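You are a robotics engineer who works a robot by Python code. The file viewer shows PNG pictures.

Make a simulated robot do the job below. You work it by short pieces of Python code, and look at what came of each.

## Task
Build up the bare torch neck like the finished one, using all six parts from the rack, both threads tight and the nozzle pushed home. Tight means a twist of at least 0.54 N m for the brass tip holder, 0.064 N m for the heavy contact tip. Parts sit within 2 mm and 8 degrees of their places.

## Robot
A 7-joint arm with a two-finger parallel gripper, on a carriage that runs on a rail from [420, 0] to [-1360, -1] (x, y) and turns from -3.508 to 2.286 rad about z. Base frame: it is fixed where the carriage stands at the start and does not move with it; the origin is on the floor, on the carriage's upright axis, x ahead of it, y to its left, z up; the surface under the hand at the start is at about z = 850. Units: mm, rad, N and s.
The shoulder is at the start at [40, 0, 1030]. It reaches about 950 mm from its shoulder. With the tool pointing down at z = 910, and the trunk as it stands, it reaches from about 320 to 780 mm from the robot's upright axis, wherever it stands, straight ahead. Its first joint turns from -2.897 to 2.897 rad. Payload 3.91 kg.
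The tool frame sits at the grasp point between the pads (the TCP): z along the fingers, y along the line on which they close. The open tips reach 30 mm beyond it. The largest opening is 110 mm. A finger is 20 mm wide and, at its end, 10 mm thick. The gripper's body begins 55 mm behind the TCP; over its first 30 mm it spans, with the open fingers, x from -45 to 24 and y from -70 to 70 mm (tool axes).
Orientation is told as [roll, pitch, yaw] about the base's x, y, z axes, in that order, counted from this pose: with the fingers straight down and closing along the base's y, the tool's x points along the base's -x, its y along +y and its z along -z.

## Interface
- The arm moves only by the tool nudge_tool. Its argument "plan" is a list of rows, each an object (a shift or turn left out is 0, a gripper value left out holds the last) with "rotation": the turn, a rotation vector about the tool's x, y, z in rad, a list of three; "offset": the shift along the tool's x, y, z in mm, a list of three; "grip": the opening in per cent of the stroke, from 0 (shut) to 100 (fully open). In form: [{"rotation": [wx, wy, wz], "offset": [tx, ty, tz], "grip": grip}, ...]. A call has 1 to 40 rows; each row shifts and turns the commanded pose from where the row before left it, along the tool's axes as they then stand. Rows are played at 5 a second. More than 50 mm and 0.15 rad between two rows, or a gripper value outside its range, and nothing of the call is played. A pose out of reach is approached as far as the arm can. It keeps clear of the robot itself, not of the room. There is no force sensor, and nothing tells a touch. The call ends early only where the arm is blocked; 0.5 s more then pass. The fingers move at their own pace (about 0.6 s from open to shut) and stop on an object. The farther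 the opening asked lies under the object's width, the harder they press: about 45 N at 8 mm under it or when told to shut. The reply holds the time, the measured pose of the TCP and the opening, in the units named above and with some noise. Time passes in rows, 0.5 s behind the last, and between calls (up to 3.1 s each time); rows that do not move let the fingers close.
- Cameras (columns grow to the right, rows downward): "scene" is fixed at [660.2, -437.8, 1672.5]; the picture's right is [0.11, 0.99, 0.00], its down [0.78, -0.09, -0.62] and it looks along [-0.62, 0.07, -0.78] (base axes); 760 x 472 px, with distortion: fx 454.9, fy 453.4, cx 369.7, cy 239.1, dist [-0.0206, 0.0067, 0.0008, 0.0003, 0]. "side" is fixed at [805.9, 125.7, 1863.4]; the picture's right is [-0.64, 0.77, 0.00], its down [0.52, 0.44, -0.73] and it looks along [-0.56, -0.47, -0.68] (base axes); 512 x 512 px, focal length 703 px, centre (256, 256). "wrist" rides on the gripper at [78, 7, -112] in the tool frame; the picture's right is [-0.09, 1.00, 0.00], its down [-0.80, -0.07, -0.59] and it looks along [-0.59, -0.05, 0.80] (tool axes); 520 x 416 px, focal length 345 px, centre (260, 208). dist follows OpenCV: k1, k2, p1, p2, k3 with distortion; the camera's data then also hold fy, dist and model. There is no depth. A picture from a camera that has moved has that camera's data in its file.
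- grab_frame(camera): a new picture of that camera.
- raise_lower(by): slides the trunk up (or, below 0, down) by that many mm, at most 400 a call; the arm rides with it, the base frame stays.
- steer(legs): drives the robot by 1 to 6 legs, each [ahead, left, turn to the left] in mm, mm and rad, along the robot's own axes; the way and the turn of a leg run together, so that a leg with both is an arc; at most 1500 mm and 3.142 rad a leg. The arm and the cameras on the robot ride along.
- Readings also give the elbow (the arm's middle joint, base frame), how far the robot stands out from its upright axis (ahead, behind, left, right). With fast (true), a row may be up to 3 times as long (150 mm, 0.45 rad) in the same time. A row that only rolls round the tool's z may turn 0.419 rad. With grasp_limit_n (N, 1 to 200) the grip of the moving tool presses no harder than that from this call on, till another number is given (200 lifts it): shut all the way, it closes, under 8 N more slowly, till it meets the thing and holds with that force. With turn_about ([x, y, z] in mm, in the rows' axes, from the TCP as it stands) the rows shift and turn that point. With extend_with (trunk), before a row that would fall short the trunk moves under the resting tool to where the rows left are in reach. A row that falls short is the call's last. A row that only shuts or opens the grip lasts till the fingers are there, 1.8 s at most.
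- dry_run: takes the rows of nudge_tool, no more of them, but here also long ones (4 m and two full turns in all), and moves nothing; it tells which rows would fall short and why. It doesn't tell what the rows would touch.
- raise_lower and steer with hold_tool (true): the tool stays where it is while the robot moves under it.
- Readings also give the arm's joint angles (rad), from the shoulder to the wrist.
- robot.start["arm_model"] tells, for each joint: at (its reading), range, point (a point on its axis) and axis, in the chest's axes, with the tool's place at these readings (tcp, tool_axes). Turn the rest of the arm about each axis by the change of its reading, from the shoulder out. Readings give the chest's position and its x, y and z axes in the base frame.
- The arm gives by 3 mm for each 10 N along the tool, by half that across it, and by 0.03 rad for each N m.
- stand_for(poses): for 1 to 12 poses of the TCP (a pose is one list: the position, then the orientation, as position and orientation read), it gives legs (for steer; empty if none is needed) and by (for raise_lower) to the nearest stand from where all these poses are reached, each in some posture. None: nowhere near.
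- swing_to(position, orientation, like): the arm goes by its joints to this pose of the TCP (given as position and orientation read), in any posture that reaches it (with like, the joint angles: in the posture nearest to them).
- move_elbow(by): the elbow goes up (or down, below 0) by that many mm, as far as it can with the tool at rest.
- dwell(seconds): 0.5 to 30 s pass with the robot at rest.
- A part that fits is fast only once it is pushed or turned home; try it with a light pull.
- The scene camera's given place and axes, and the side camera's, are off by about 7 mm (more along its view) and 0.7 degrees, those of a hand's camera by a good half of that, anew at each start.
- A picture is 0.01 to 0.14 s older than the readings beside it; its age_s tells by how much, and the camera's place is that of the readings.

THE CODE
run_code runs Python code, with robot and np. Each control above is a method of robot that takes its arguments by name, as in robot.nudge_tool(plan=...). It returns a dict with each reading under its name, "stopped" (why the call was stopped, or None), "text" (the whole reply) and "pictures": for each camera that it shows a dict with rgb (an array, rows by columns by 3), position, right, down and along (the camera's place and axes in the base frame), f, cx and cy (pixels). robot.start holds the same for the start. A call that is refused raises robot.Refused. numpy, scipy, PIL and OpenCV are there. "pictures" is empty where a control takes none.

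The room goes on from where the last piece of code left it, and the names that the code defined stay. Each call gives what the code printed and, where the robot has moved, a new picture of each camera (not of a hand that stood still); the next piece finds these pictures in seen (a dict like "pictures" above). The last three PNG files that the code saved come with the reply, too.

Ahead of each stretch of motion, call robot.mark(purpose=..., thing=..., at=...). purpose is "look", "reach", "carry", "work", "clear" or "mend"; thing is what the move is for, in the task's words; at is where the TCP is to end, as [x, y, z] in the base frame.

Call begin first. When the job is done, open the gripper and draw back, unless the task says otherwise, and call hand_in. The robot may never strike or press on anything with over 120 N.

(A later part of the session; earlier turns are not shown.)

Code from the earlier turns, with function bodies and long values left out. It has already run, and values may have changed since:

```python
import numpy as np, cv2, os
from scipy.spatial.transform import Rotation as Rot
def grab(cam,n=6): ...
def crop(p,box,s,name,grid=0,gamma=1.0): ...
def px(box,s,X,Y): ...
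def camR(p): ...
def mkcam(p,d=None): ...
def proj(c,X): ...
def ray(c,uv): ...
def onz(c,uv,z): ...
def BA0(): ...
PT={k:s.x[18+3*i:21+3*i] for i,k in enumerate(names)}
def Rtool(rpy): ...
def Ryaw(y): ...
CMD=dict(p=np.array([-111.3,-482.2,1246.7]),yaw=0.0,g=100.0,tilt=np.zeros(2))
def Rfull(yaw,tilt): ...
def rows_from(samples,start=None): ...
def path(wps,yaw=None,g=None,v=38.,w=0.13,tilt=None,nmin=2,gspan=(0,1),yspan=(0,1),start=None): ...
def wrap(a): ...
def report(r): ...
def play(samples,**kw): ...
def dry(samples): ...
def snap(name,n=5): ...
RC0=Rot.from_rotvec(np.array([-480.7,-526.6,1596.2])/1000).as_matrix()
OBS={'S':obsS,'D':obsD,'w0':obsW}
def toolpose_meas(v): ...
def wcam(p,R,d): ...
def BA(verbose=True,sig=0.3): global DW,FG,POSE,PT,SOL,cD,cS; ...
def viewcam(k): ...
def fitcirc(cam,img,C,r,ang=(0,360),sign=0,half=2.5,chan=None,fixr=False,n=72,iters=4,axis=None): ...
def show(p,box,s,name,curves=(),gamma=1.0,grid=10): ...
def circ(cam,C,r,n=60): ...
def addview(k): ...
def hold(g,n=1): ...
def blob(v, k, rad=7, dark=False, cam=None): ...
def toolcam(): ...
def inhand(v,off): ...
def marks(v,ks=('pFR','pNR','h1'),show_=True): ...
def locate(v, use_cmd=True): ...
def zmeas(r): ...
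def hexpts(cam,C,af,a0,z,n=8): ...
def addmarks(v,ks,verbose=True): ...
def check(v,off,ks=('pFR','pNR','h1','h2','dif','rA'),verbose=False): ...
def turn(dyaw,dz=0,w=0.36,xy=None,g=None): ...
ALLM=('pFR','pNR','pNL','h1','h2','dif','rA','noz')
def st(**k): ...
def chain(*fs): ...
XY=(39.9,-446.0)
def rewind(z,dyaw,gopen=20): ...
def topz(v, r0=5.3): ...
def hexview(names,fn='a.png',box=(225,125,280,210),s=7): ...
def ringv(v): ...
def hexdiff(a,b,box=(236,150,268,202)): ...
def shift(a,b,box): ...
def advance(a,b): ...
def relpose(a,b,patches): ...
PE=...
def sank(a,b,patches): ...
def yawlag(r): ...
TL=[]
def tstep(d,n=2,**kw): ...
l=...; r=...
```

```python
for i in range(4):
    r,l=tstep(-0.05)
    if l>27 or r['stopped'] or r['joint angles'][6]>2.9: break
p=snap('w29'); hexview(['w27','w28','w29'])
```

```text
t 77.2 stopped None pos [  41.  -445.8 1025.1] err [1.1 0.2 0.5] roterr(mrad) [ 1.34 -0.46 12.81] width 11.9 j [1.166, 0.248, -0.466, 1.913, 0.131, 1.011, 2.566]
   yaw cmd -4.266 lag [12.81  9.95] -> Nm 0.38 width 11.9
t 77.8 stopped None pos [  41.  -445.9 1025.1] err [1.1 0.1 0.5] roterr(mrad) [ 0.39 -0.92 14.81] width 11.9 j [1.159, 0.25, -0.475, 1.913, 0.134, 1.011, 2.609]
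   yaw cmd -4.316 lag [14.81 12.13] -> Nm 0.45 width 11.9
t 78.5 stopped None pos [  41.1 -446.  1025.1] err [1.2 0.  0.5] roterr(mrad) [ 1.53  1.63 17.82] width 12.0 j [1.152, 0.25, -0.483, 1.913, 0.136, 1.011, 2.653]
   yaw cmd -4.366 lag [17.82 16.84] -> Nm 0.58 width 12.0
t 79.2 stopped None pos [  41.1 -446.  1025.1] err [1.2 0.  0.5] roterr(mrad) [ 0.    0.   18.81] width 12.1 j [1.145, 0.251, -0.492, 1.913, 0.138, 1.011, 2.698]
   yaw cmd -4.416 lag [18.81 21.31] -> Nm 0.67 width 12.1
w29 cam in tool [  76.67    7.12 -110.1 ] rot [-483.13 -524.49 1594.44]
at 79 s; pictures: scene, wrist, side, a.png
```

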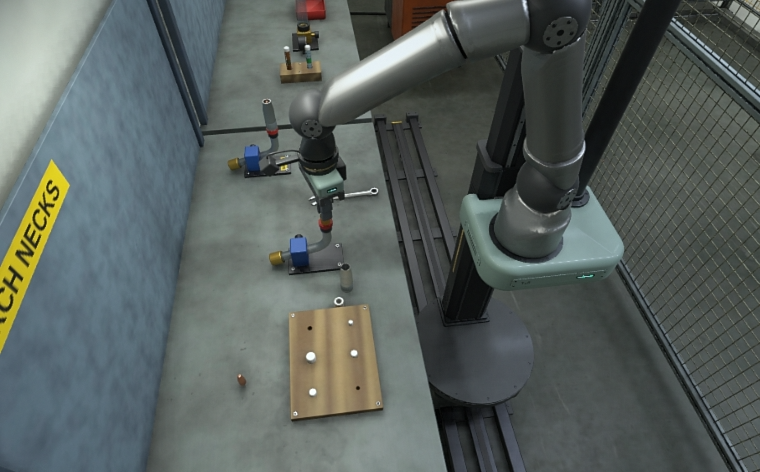

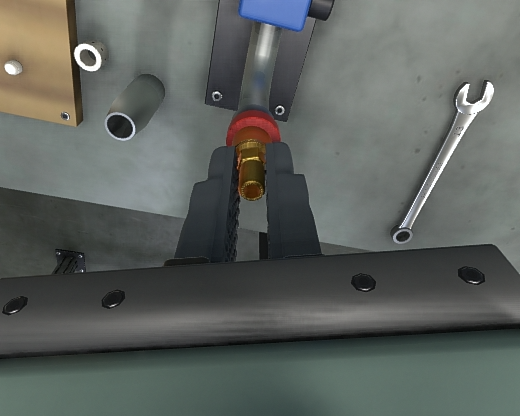

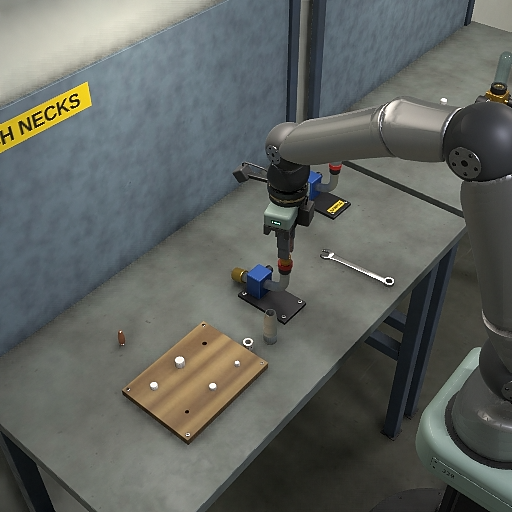

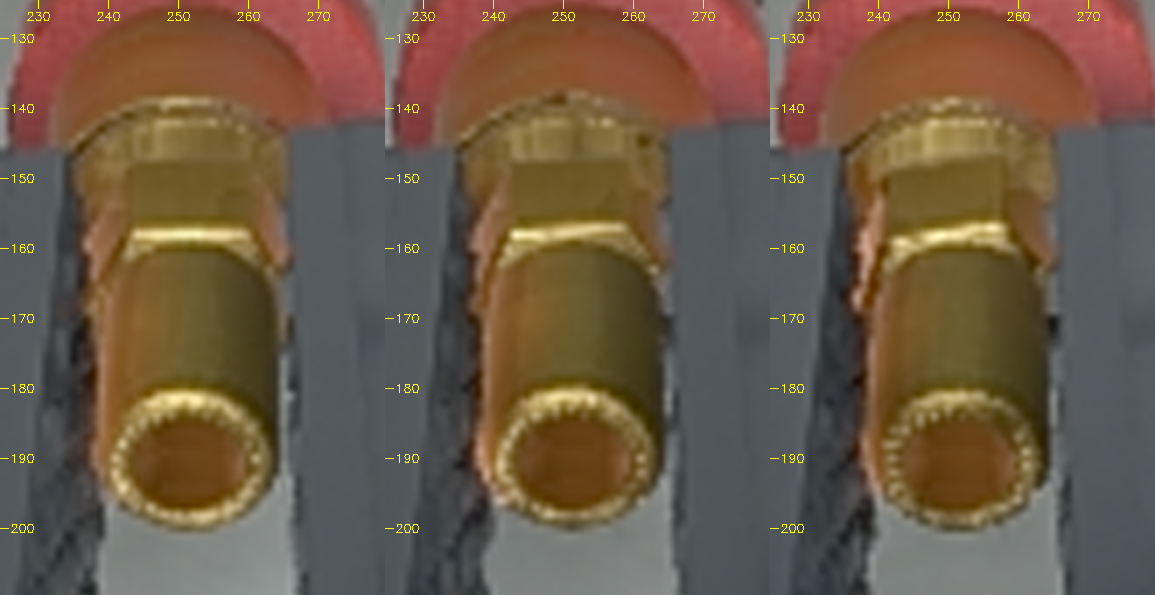

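```python
for i in range(4):
    r,l=tstep(-0.05)
    if l>26 or r['stopped'] or r['joint angles'][6]>2.9 or r['width']>12.6: break
p=snap('w30'); hexview(['w28','w29','w30'])
```

```text
t 79.8 stopped None pos [  41.1 -446.  1025.1] err [1.2 0.  0.5] roterr(mrad) [ 0.    0.   13.81] width 12.1 j [1.136, 0.251, -0.503, 1.913, 0.141, 1.011, 2.752]
   yaw cmd -4.466 lag [13.81 13.91] -> Nm 0.46 width 12.1
t 80.5 stopped None pos [  41.1 -446.  1025.1] err [1.2 0.  0.5] roterr(mrad) [-0.78 -1.18 11.82] width 12.1 j [1.127, 0.253, -0.511, 1.915, 0.145, 1.009, 2.8]
   yaw cmd -4.516 lag [11.82 13.69] -> Nm 0.43 width 12.1
t 81.3 stopped None pos [  41.2 -446.1 1025.1] err [ 1.3 -0.1  0.5] roterr(mrad) [ 1.98  0.31 16.81] width 12.8 j [1.121, 0.257, -0.52, 1.911, 0.148, 1.014, 2.845]
   yaw cmd -4.566 lag [16.81 15.13] -> Nm 0.53 width 12.8
w30 cam in tool [  77.49    8.13 -110.36] rot [-480.66 -527.07 1597.86]
at 81 s; pictures: scene, wrist, side, a.png
```

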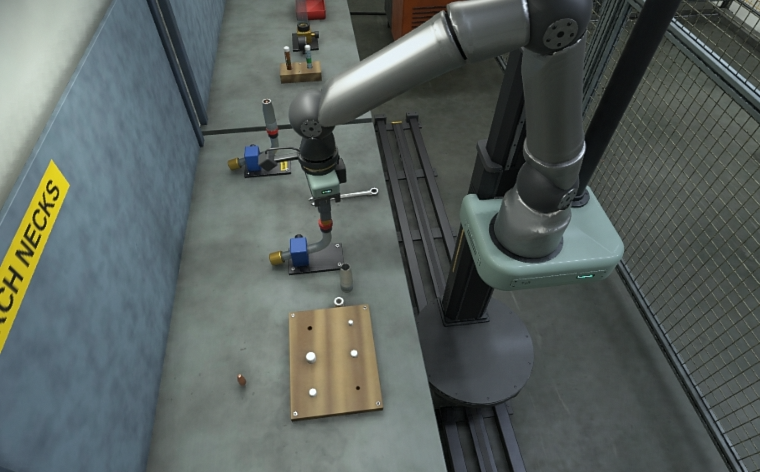

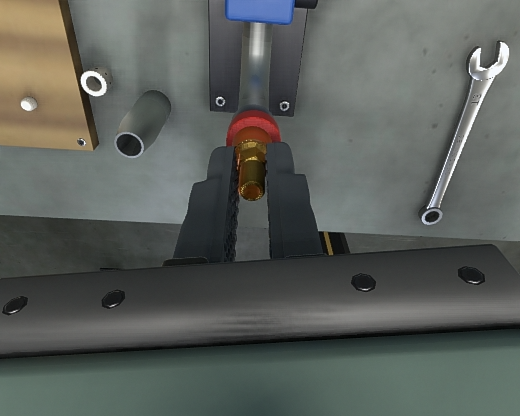

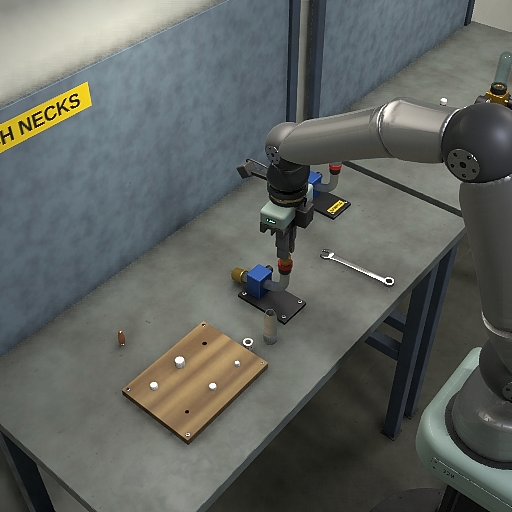

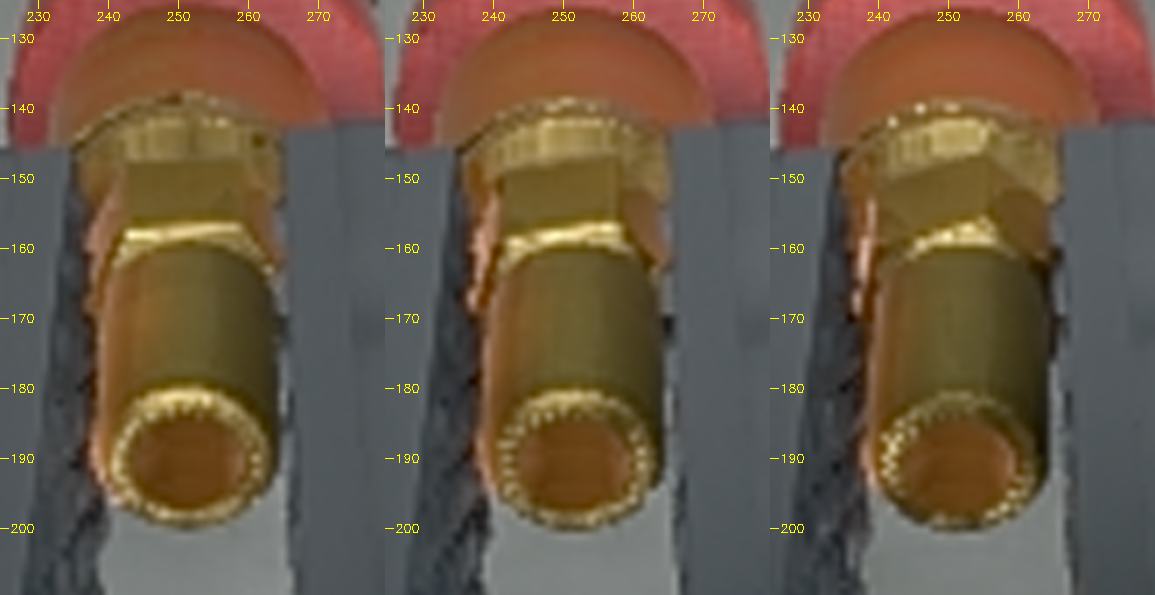

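```python
robot.mark(purpose='work',thing='brass tip holder',at=[40,-446,1023])
sm=chain(lambda:[st(p=[*XY,1025.0],g=16.0,yaw=CMD['yaw']+0.016)],lambda:[st()],lambda:turn(1.267,0,w=0.36),
         lambda:[st(p=[*XY,1023.6],g=12.0)],lambda:[st(p=[*XY,1022.2])],lambda:[st()],lambda:[st(g=0)])
r=play(sm); print(yawlag(r))
p,cur=check('w31',[-0.2,0.2,-42.6],ALLM)
hexview(['w28','w30','w31'])
```

```text
t 83.8 stopped None pos [  39.9 -445.5 1023.9] err [0.  0.5 1.7] roterr(mrad) [0.   0.   0.81] width 11.7 j [1.304, 0.237, -0.305, 1.916, 0.084, 0.998, 1.635]
[ 0.81 -1.23]
w31 cam in tool [  77.57    7.2  -110.8 ] rot [-484.47 -523.28 1599.87]
w31 pose [  40.18 -445.86 1022.94] -cmd [0.28 0.14 0.74] rot-cmd [-2.55  0.38  0.12] sd [0.14 0.14 0.35] cost 9.9
w31 pose [  40.18 -445.86 1022.94] -cmd [0.28 0.14 0.74] rot-cmd [-2.55  0.38  0.12] sd [0.14 0.14 0.35] cost 9.9
w31 ['pNR', 'pNL'] part-neck [  0.59  -0.52 -10.04]
at 84 s; pictures: scene, wrist, side, a.png
```

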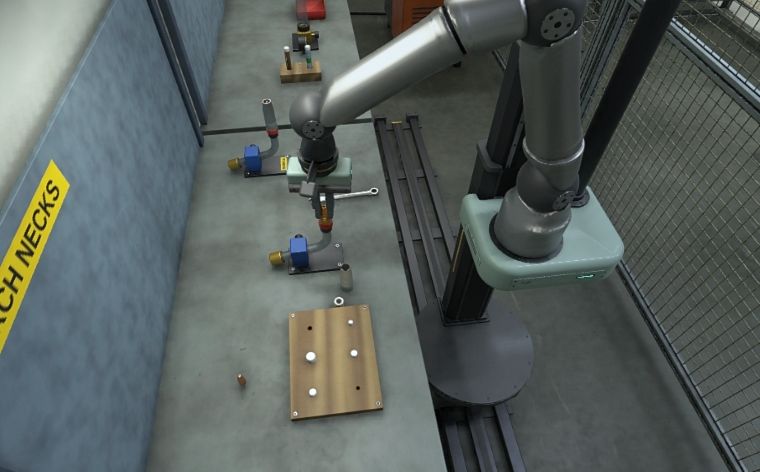

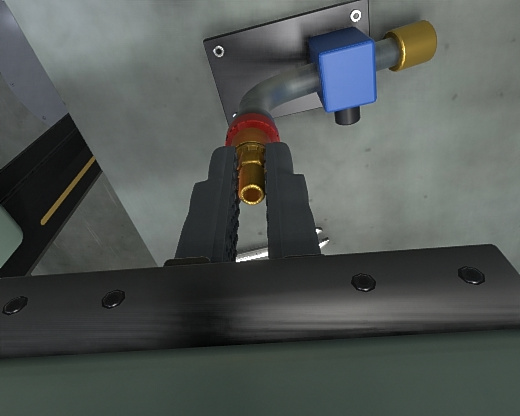

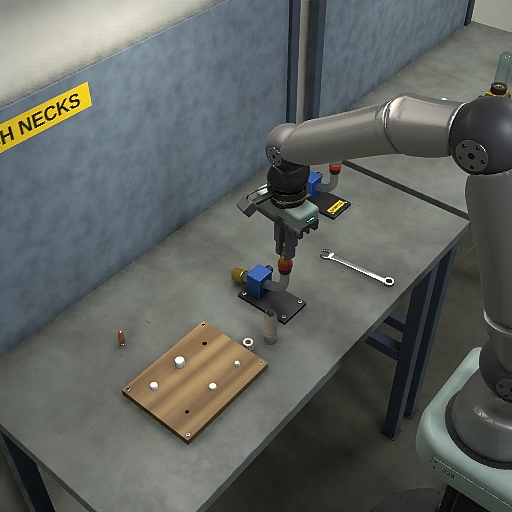

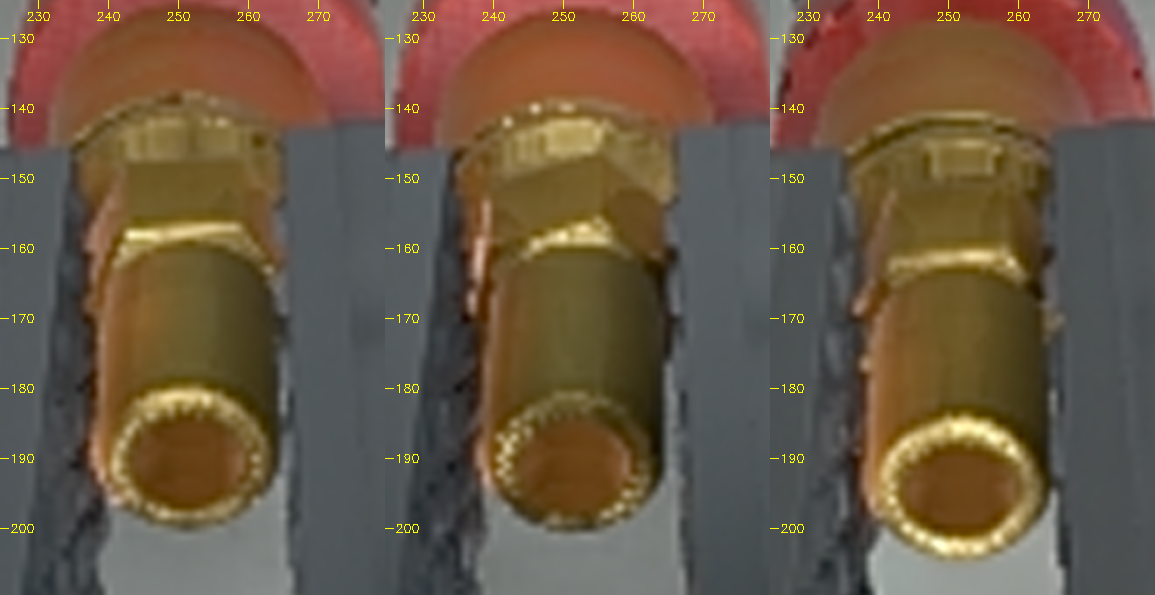

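```python
y0=CMD['yaw']
r=play([st(p=[*XY,1020]),st(p=[*XY,1016.5]),st(p=[*XY,1014]),st(p=[*XY,1014],yaw=y0-0.025),st(p=[*XY,1014],yaw=y0-0.05)])
print(yawlag(r)); snap('w32',3); nm=['w31','w32']
if not r['stopped']:
    for i in range(3):
        r,l=tstep(-0.05); nm.append('w33_%d'%i); snap(nm[-1],3)
        if l>26 or r['stopped'] or r['width']>12.6: break
hexview(nm,s=5)
```

```text
t 85.1 stopped None pos [  39.9 -445.5 1023.8] err [0.  0.5 9.8] roterr(mrad) [-4.3  -1.24 17.81] width 11.7 j [1.299, 0.239, -0.312, 1.915, 0.089, 0.997, 1.665]
[17.81 15.41]
w32 cam in tool [  77.69    6.25 -110.32] rot [-481.82 -526.18 1599.04]
t 85.7 stopped None pos [  39.8 -445.5 1023.7] err [-0.1  0.5  9.7] roterr(mrad) [-4.58 -2.01 23.81] width 11.9 j [1.293, 0.239, -0.319, 1.916, 0.093, 0.995, 1.705]
   yaw cmd -3.383 lag [23.81 23.85] -> Nm 0.79 width 11.9
w33_0 cam in tool [  78.2     8.01 -111.23] rot [-482.61 -524.2  1597.13]
t 86.4 stopped None pos [  39.7 -445.5 1023.6] err [-0.2  0.5  9.6] roterr(mrad) [-5.49 -4.68 29.8 ] width 12.0 j [1.286, 0.239, -0.328, 1.916, 0.096, 0.995, 1.749]
   yaw cmd -3.433 lag [29.8  27.57] -> Nm 0.96 width 12.0
w33_1 cam in tool [  79.77    8.25 -109.79] rot [-483.07 -527.34 1598.6 ]
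at 86 s; pictures: scene, wrist, side, a.png
```

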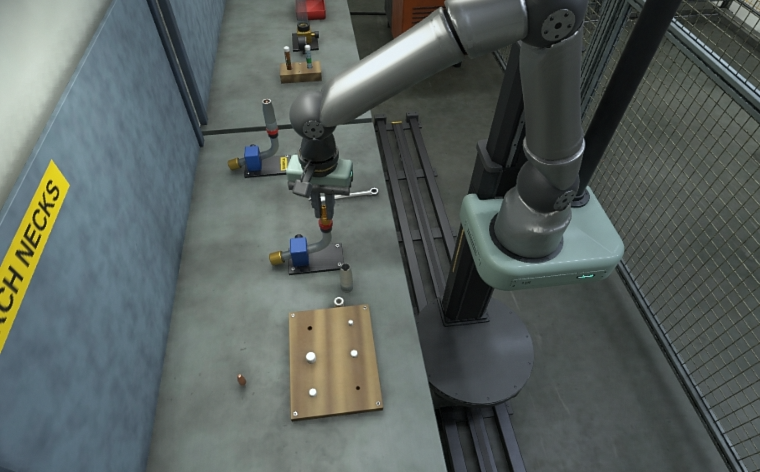

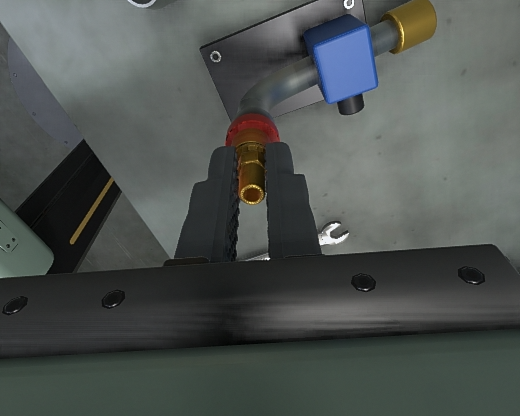

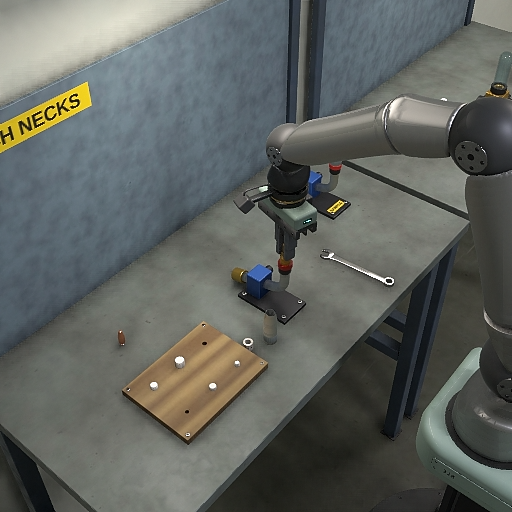

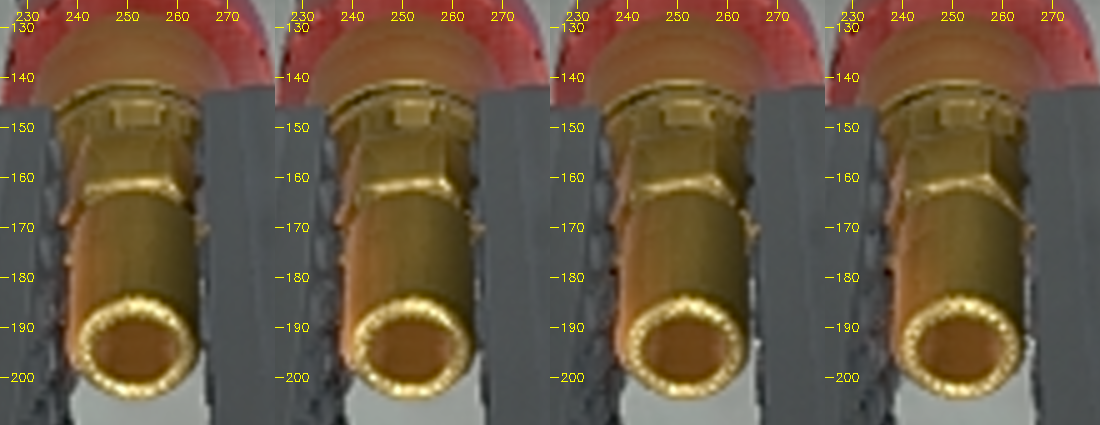

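```python
robot.mark(purpose='clear',thing='brass tip holder',at=[40,-446,1050])
r=play([st(p=[*XY,1019.5],yaw=CMD['yaw']+0.012),st(p=[*XY,1023.5],yaw=CMD['yaw']+0.02,g=18),st(p=[*XY,1025],yaw=CMD['yaw']+0.02,g=26)])
robot.mark(purpose='reach',thing='white gas diffuser',at=[162,-434.5,884])
sm=path([(42,-445.8,1050),(100,-440,1052),(157,-435,990),(162,-434.5,925)],yaw=-np.pi,g=30,v=32,yspan=(0.1,0.8))
r=play(sm)
p=snap('w34'); p['free']=False; c=addview('w34')
cur=addmarks('w34',('dif','pNR','pFR','pNL','rB','rA')); locate('w34'); c=viewcam('w34')
show(p,(190,80,330,220),7,'a.png',cur,gamma=0.9)
```

```text
t 87.5 stopped None pos [  40.1 -444.8 1024.6] err [ 0.2  1.2 -0.4] roterr(mrad) [-1.76 -2.63  3.81] width 28.3 j [1.283, 0.236, -0.332, 1.915, 0.094, 1.004, 1.752]
t 90.1 stopped None pos [ 161.9 -433.7  925. ] err [-0.1  0.8  0. ] roterr(mrad) [-0.01  4.    4.59] width 32.9 j [1.138, 0.391, -0.187, 2.005, 0.098, 0.75, 1.754]
w34 cam in tool [  78.43    5.86 -111.91] rot [-481.82 -524.55 1597.34]
  dif [0.23 1.03] 5.97 0.34 drop
  pNL [1.41 1.01] 3.19 0.62 drop
  rB [0.4  0.96] 2.18 0.63 drop
  rA [0.3  0.66] 1.87 0.4 drop
w34 pose [ 162.14 -433.29  924.93] -cmd [ 0.14  1.21 -0.07] rot-cmd [-1.12  3.71  4.43] sd [0.64 0.64 0.64] cost 1.6
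at 90 s; pictures: scene, wrist, side, a.png
```

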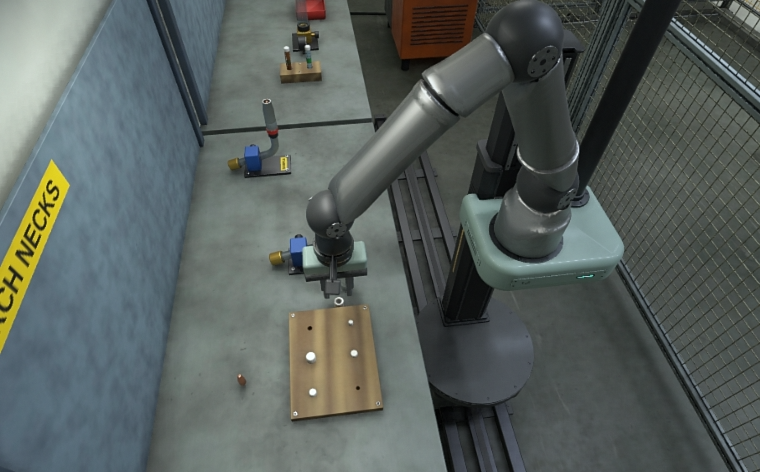

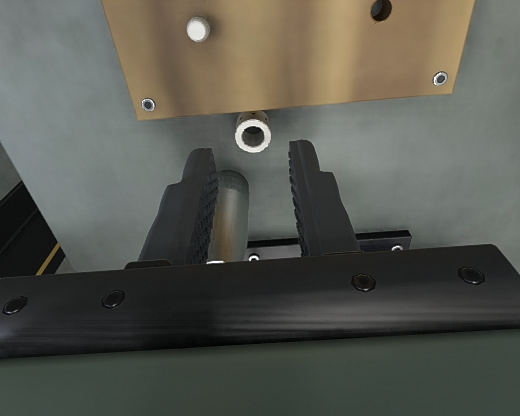

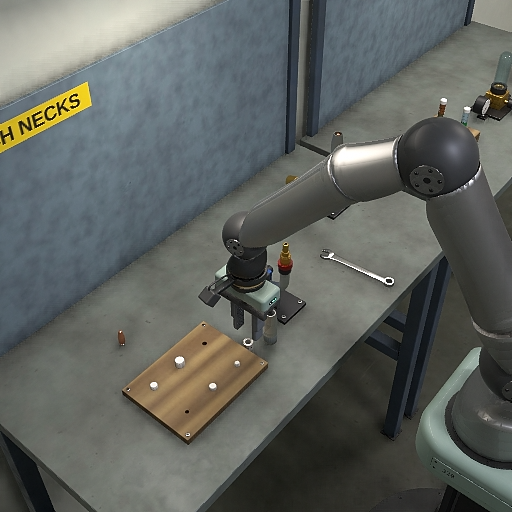

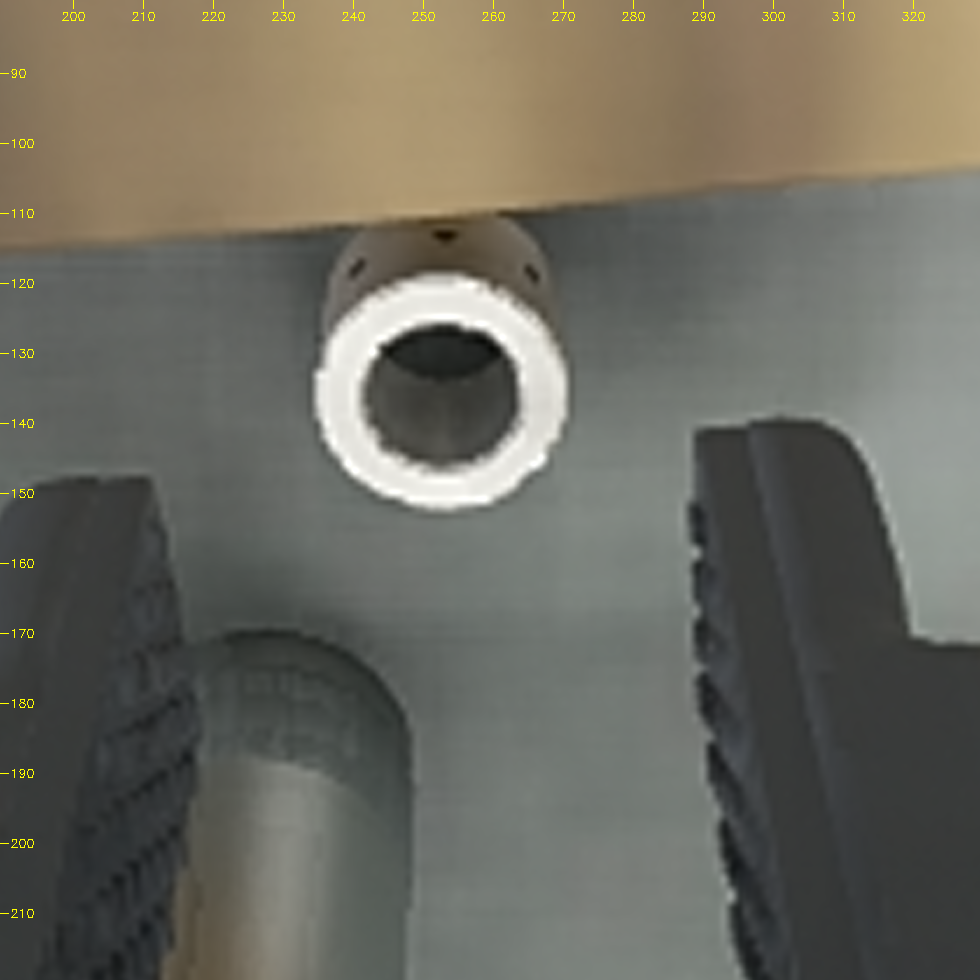

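```python
im=p['rgb']; c=viewcam('w34'); cur=[]
C=onz(c,(252.7,135.6),PT['dif'][2])
f1=fitcirc(c,im,C,9.3,sign=-1,half=1.5); f2=fitcirc(c,im,C,5.9,sign=1,half=1.5); print(f1['C']-PT['dif'],f1['r'],f1['rms'],f2['C']-PT['dif'],f2['r'],f2['rms'])
OBS['w34']['dif']=(f1['uv']+f2['uv'])/2; cur+=[f1['P'],f2['P']]
for k,uv in (('rB',(148.5,104.5)),('rA',(440,78.5))):
    f=fitcirc(c,im,onz(c,uv,PT[k][2]),2.0,sign=1,half=1.5); OBS['w34'][k]=f['uv']; print(k,f['C']-PT[k],f['r'],f['rms']); cur.append(f['P'])
show(p,(130,60,460,160),3.4,'a.png',cur)
# keep the fit small: drop views that add nothing
for v in ('w21','w23','w24','w25','w27','w9'): OBS.pop(v,None)
BA(False); tc=toolcam()
for k in ('neck','dif','noz','hol','tip','samp'): print(k,PT[k])
print(POSE['w34'][0]-CMD['p'])
```

```text
[0.39 1.07 0.  ] 9.467018555039282 0.2410919483494331 [0.26 1.08 0.  ] 5.967359146815771 0.34027632168989785
rB [0.43 1.   0.  ] 2.1816522569357106 0.6292208703192186
rA [0.33 0.7  0.  ] 1.8679430038489078 0.39644445392312366
cost 126.3 n 537 DW [-0.97  2.41  1.59  4.45  6.52  6.06] sd [0.24 0.16 0.5  0.89 0.82 0.84] fg [-0.34  0.99 -0.03]
neck [  39.83 -445.63  990.08]
dif [ 161.92 -434.41  865.61]
noz [ 120.78 -414.75  924.6 ]
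hol [ 176.01 -545.59  887.08]
tip [ 306.37 -621.01  885.64]
samp [-282.   -556.97 1047.96]
[-0.04  0.36 -0.22]
at 90 s; pictures: a.png
```

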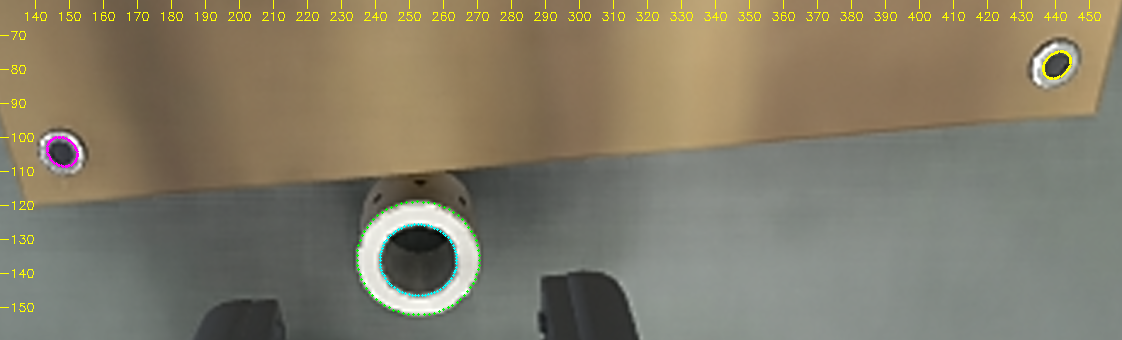

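```python
robot.mark(purpose='reach',thing='white gas diffuser',at=[162,-434.6,884])
sm=path([(162,-434.6,900),(162,-434.6,884.3)],v=14,g=26)
sm.append(dict(sm[-1])); sm.append(dict(sm[-1],g=0))
r=play(sm,grasp_limit_n=20)
p=snap('w35'); p['free']=False; c=addview('w35'); im=p['rgb']; cur=[]
for k in ('rB','rA'):
    f=fitcirc(c,im,PT[k],2.0,sign=1,half=2.5); OBS['w35'][k]=f['uv']; print(k,f['C']-PT[k],f['r'],f['rms']); cur.append(f['P'])
locate('w35')
ztd=PT['dif'][2]-POSE['w35'][0][2]
f1=fitcirc(tc,im,[0,0,ztd],9.4,sign=-1,half=3); f2=fitcirc(tc,im,[0,0,ztd],5.9,sign=1,half=3)
print(f1['C'],f1['r'],f1['rms'],f2['C'],f2['r'],f2['rms'])
show(p,(100,110,500,230),2.8,'a.png',cur+[f1['P'],f2['P']],grid=20)
```

```text
t 92.3 stopped None pos [ 162.6 -434.6  883.3] err [ 0.6  0.  -1. ] roterr(mrad) [-3.   3.   2.6] width 18.0 j [1.143, 0.471, -0.18, 2.028, 0.127, 0.653, 1.733]
w35 cam in tool [  79.35    6.74 -111.22] rot [-480.4  -528.22 1594.27]
rB [ 0.35 -0.22  0.  ] 1.8627536089346723 0.6128314845637222
rA [0.38 0.36 0.  ] 2.1411017535509957 0.6033583637642067
w35 pose [ 163.01 -434.5   883.49] -cmd [ 1.01  0.1  -0.81] rot-cmd [-2.21  3.44  3.12] sd [0.05 0.05 0.08] cost 2.4
[  1.01  -0.04 -17.89] 9.26849163898657 0.600950292051941 [  1.32   0.03 -17.89] 6.24156566413647 0.6502821891802945
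at 92 s; pictures: scene, wrist, side, a.png
```

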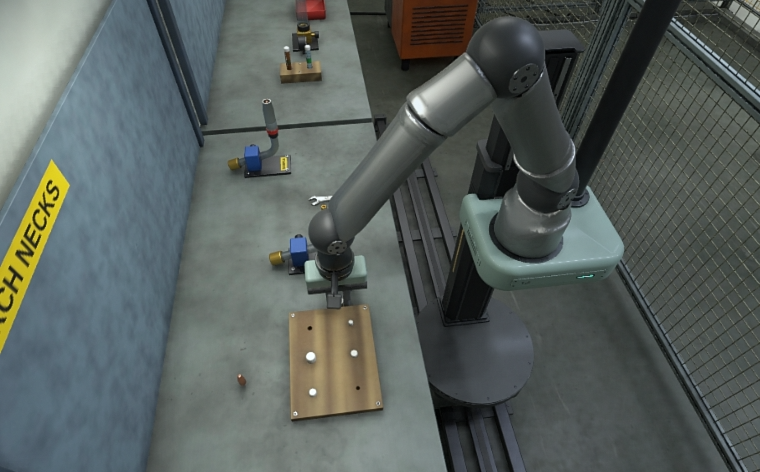

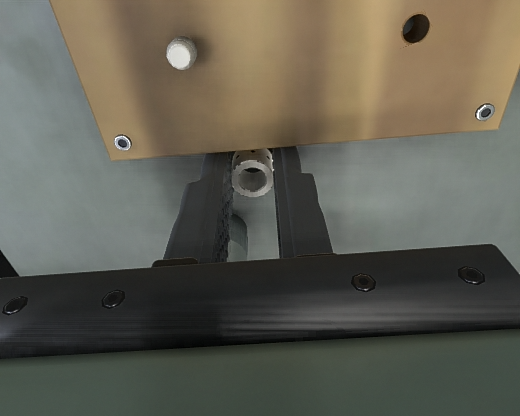

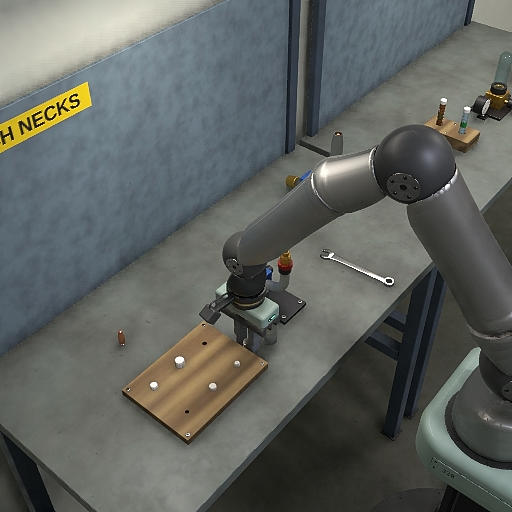

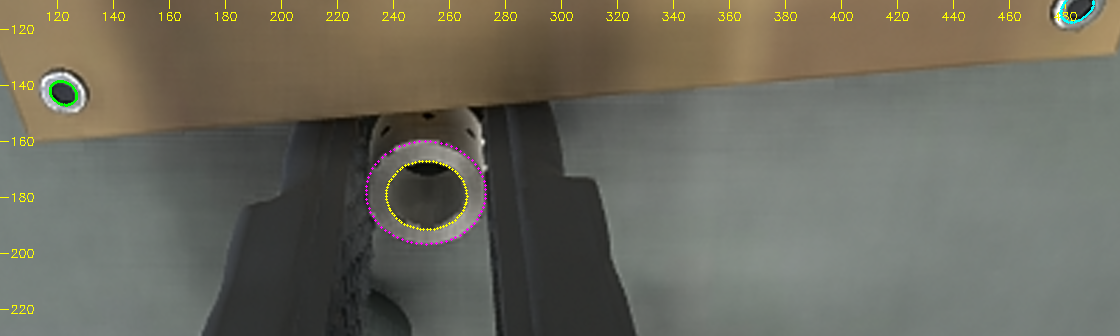

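```python
robot.mark(purpose='carry',thing='white gas diffuser',at=[40.9,-445.7,1036])
sm=path([(161.5,-434.6,930),(152,-436,1000),(95,-441,1075),(46,-445.3,1076),(40.9,-445.8,1058)],v=32)
r=play(sm)
DOFF=[1.1,0,ztd-15]
p,cur=check('w36',DOFF,('pFR','pNR','pNL'),True); c=viewcam('w36'); im=p['rgb']
f1=fitcirc(tc,im,[1,0,ztd],9.4,sign=-1,half=2); f2=fitcirc(tc,im,[1,0,ztd],5.9,sign=1,half=2)
print(f1['C'],f1['r'],f1['rms'],f2['C'],f2['r'],f2['rms'])
HT=1019.2; N=PT['neck']
show(p,(215,85,290,205),9,'a.png',[f1['P'],circ(c,[*N[:2],HT],4.5),circ(c,[*N[:2],HT-26.2],9.5),circ(c,[*N[:2],973.5],13.6)],gamma=0.8)
```

```text
t 95.0 stopped None pos [  41.6 -446.2 1058.1] err [ 0.7 -0.4  0.1] roterr(mrad) [-3.   3.   2.6] width 18.0 j [1.302, 0.201, -0.304, 1.859, 0.063, 1.091, 1.51]
w36 cam in tool [  77.75    6.94 -112.21] rot [-481.37 -527.41 1595.5 ]
w36 pose [  40.18 -446.24 1058.15] -cmd [-0.72 -0.44  0.15] rot-cmd [-2.81  3.79  3.06] sd [0.17 0.16 0.4 ] cost 2.9
  pFR [0.47 0.64] 3.2 0.71 drop
  pNR [0.09 0.03] 3.81 0.21 ok
  pNL [-0.06 -0.04] 3.61 0.13 ok
w36 pose [  40.18 -446.24 1058.15] -cmd [-0.72 -0.44  0.15] rot-cmd [-2.8   3.79  3.08] sd [0.17 0.16 0.4 ] cost 3.0
w36 ['pNR', 'pNL'] part-neck [-0.87 -0.71 35.19]
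[  0.98  -0.02 -17.89] 9.256128750135865 0.5670114777586713 [  0.84   0.11 -17.89] 5.887193090648816 0.45865332398173425
at 95 s; pictures: scene, wrist, side, a.png
```

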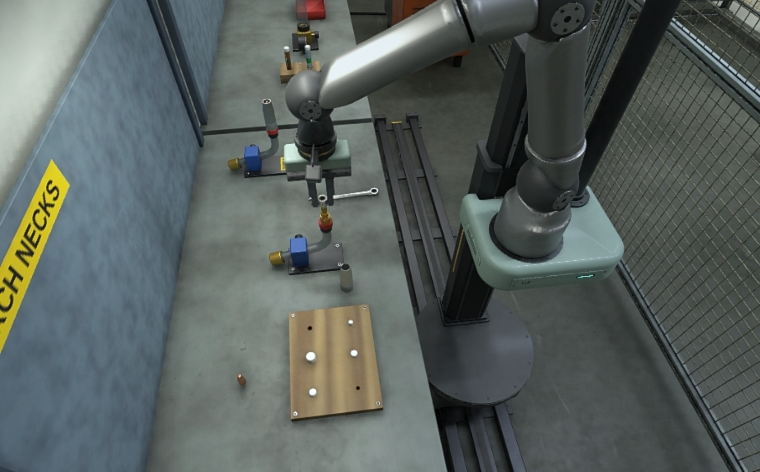

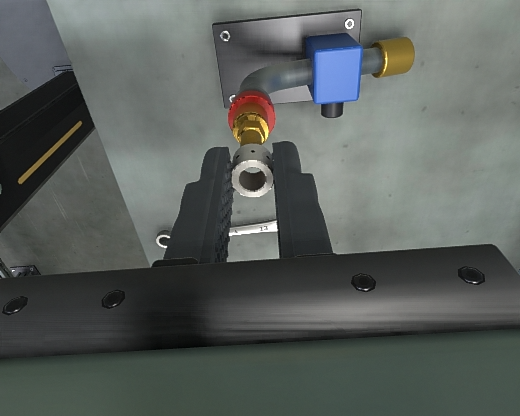

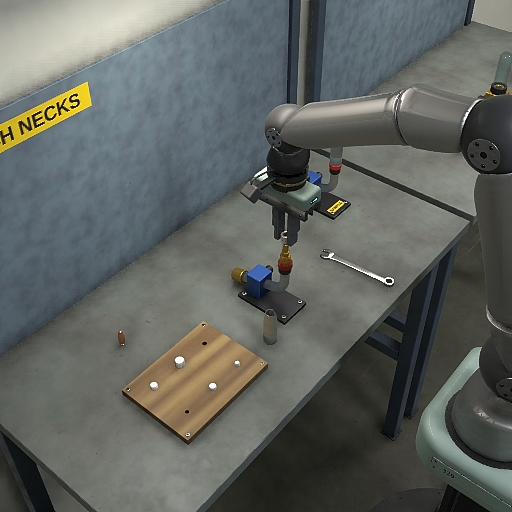

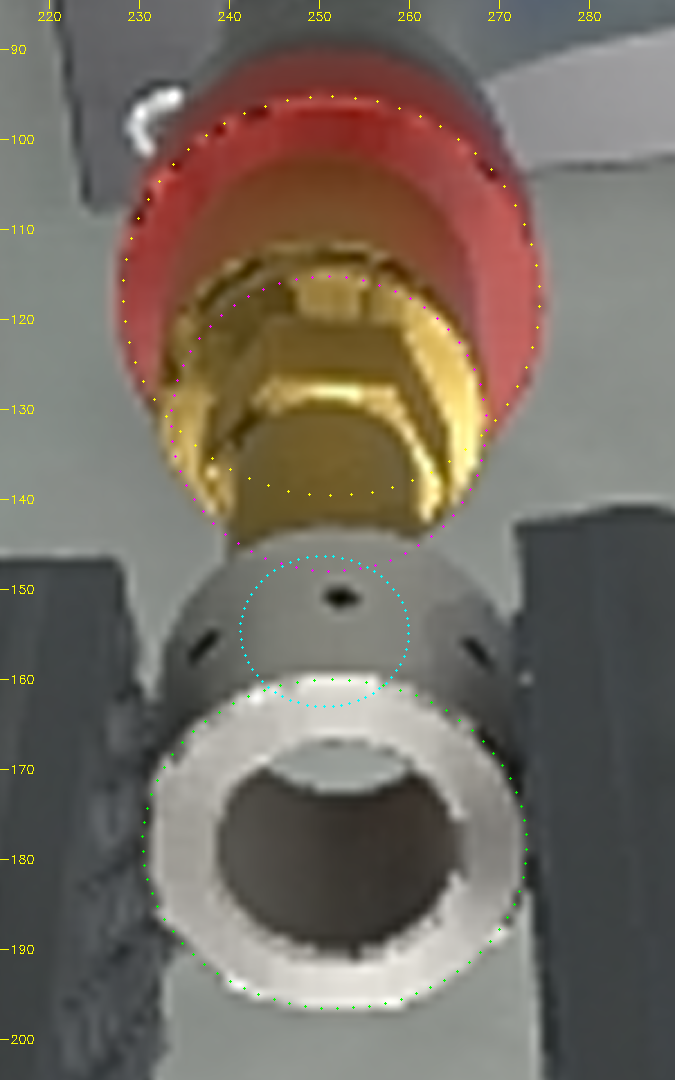

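```python
DOFF=[1.0,0,ztd-15]
r=play(path([(41.35,-445.35,1055),(41.35,-445.35,1046.5)],v=3.2))
p,cur=check('w37',DOFF,('pFR','pNR','pNL')); c=viewcam('w37'); im=p['rgb']
f1=fitcirc(tc,im,[1,0,ztd],9.4,sign=-1,half=2); print(f1['C'],f1['r'],f1['rms'])
show(p,(215,85,290,205),9,'a.png',[f1['P'],circ(c,[*N[:2],HT],4.5)],gamma=0.8)
```

```text
t 96.3 stopped None pos [  40.9 -445.7 1047.2] err [-0.45 -0.35  0.7 ] roterr(mrad) [-2.01  2.99  5.6 ] width 18.0 j [1.299, 0.208, -0.304, 1.881, 0.066, 1.061, 1.508]
w37 cam in tool [  78.83    7.16 -110.62] rot [-481.41 -528.48 1596.55]
w37 pose [  40.96 -445.1  1046.74] -cmd [-0.39  0.25  0.24] rot-cmd [-1.61  3.84  5.02] sd [0.16 0.16 0.39] cost 2.4
w37 pose [  40.96 -445.1  1046.74] -cmd [-0.39  0.25  0.24] rot-cmd [-1.61  3.84  5.04] sd [0.16 0.16 0.39] cost 2.3
w37 ['pNR', 'pNL'] part-neck [ 0.01  0.47 23.78]
[  0.95  -0.04 -17.89] 9.284390870503644 0.5680081631950286
at 96 s; pictures: scene, wrist, side, a.png
```

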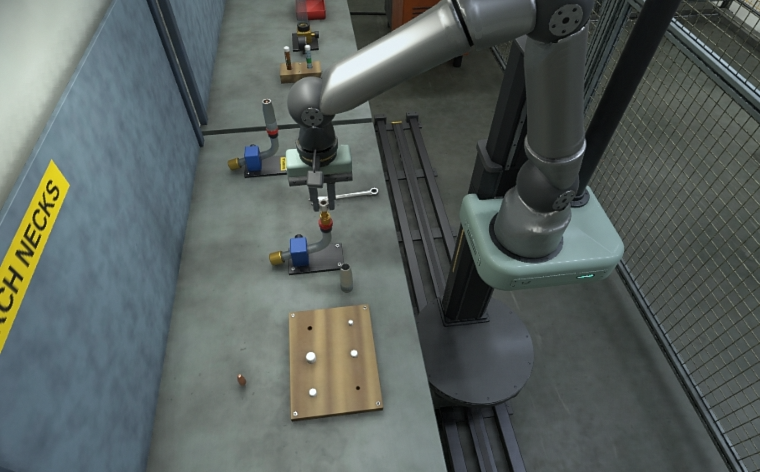

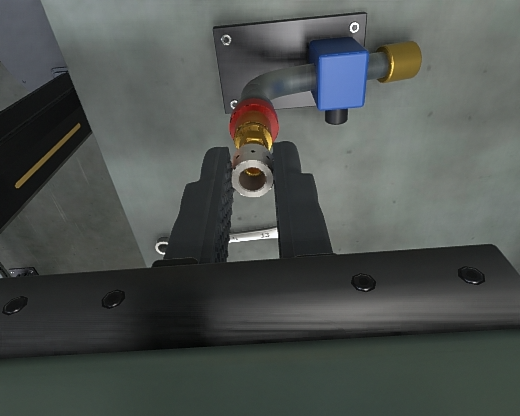

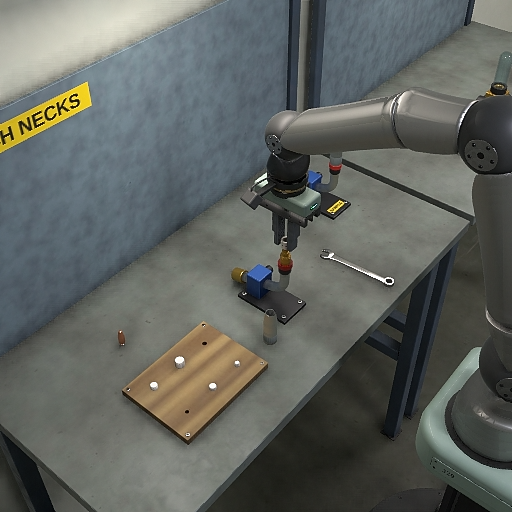

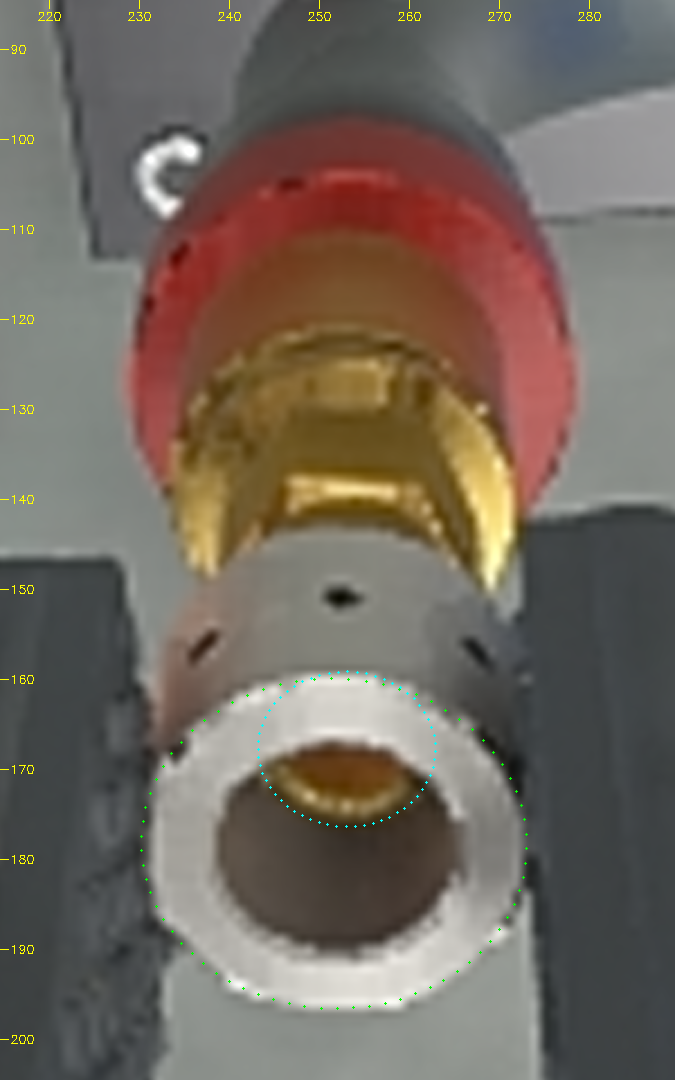

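```python
r=play(path([(41.3,-445.7,1032.8)],v=4.5))
p,cur=check('w38',DOFF,('pFR','pNR','pNL')); c=viewcam('w38'); im=p['rgb']
f1=fitcirc(tc,im,[1,0,ztd],9.4,sign=-1,half=2); print(f1['C'],f1['r'],f1['rms'])
show(p,(215,85,290,205),9,'a.png',[f1['P'],circ(c,[*N[:2],HT],4.5)],gamma=0.8)
```

```text
t 97.4 stopped None pos [  42.8 -446.4 1036. ] err [ 1.5 -0.7  3.2] roterr(mrad) [-2.01  2.99  5.6 ] width 18.0 j [1.297, 0.223, -0.305, 1.897, 0.073, 1.03, 1.504]
w38 cam in tool [  77.04    6.25 -110.42] rot [-482.87 -528.15 1596.39]
w38 pose [  41.54 -445.8  1035.11] -cmd [ 0.24 -0.1   2.31] rot-cmd [-2.2   4.31  5.15] sd [0.15 0.15 0.37] cost 3.6
w38 pose [  41.54 -445.8  1035.11] -cmd [ 0.24 -0.1   2.31] rot-cmd [-2.2   4.31  5.14] sd [0.15 0.15 0.37] cost 3.6
w38 ['pNR', 'pNL'] part-neck [ 0.58 -0.25 12.15]
[  0.93  -0.05 -17.89] 9.270394946041927 0.6142019032274265
at 97 s; pictures: scene, wrist, side, a.png
```

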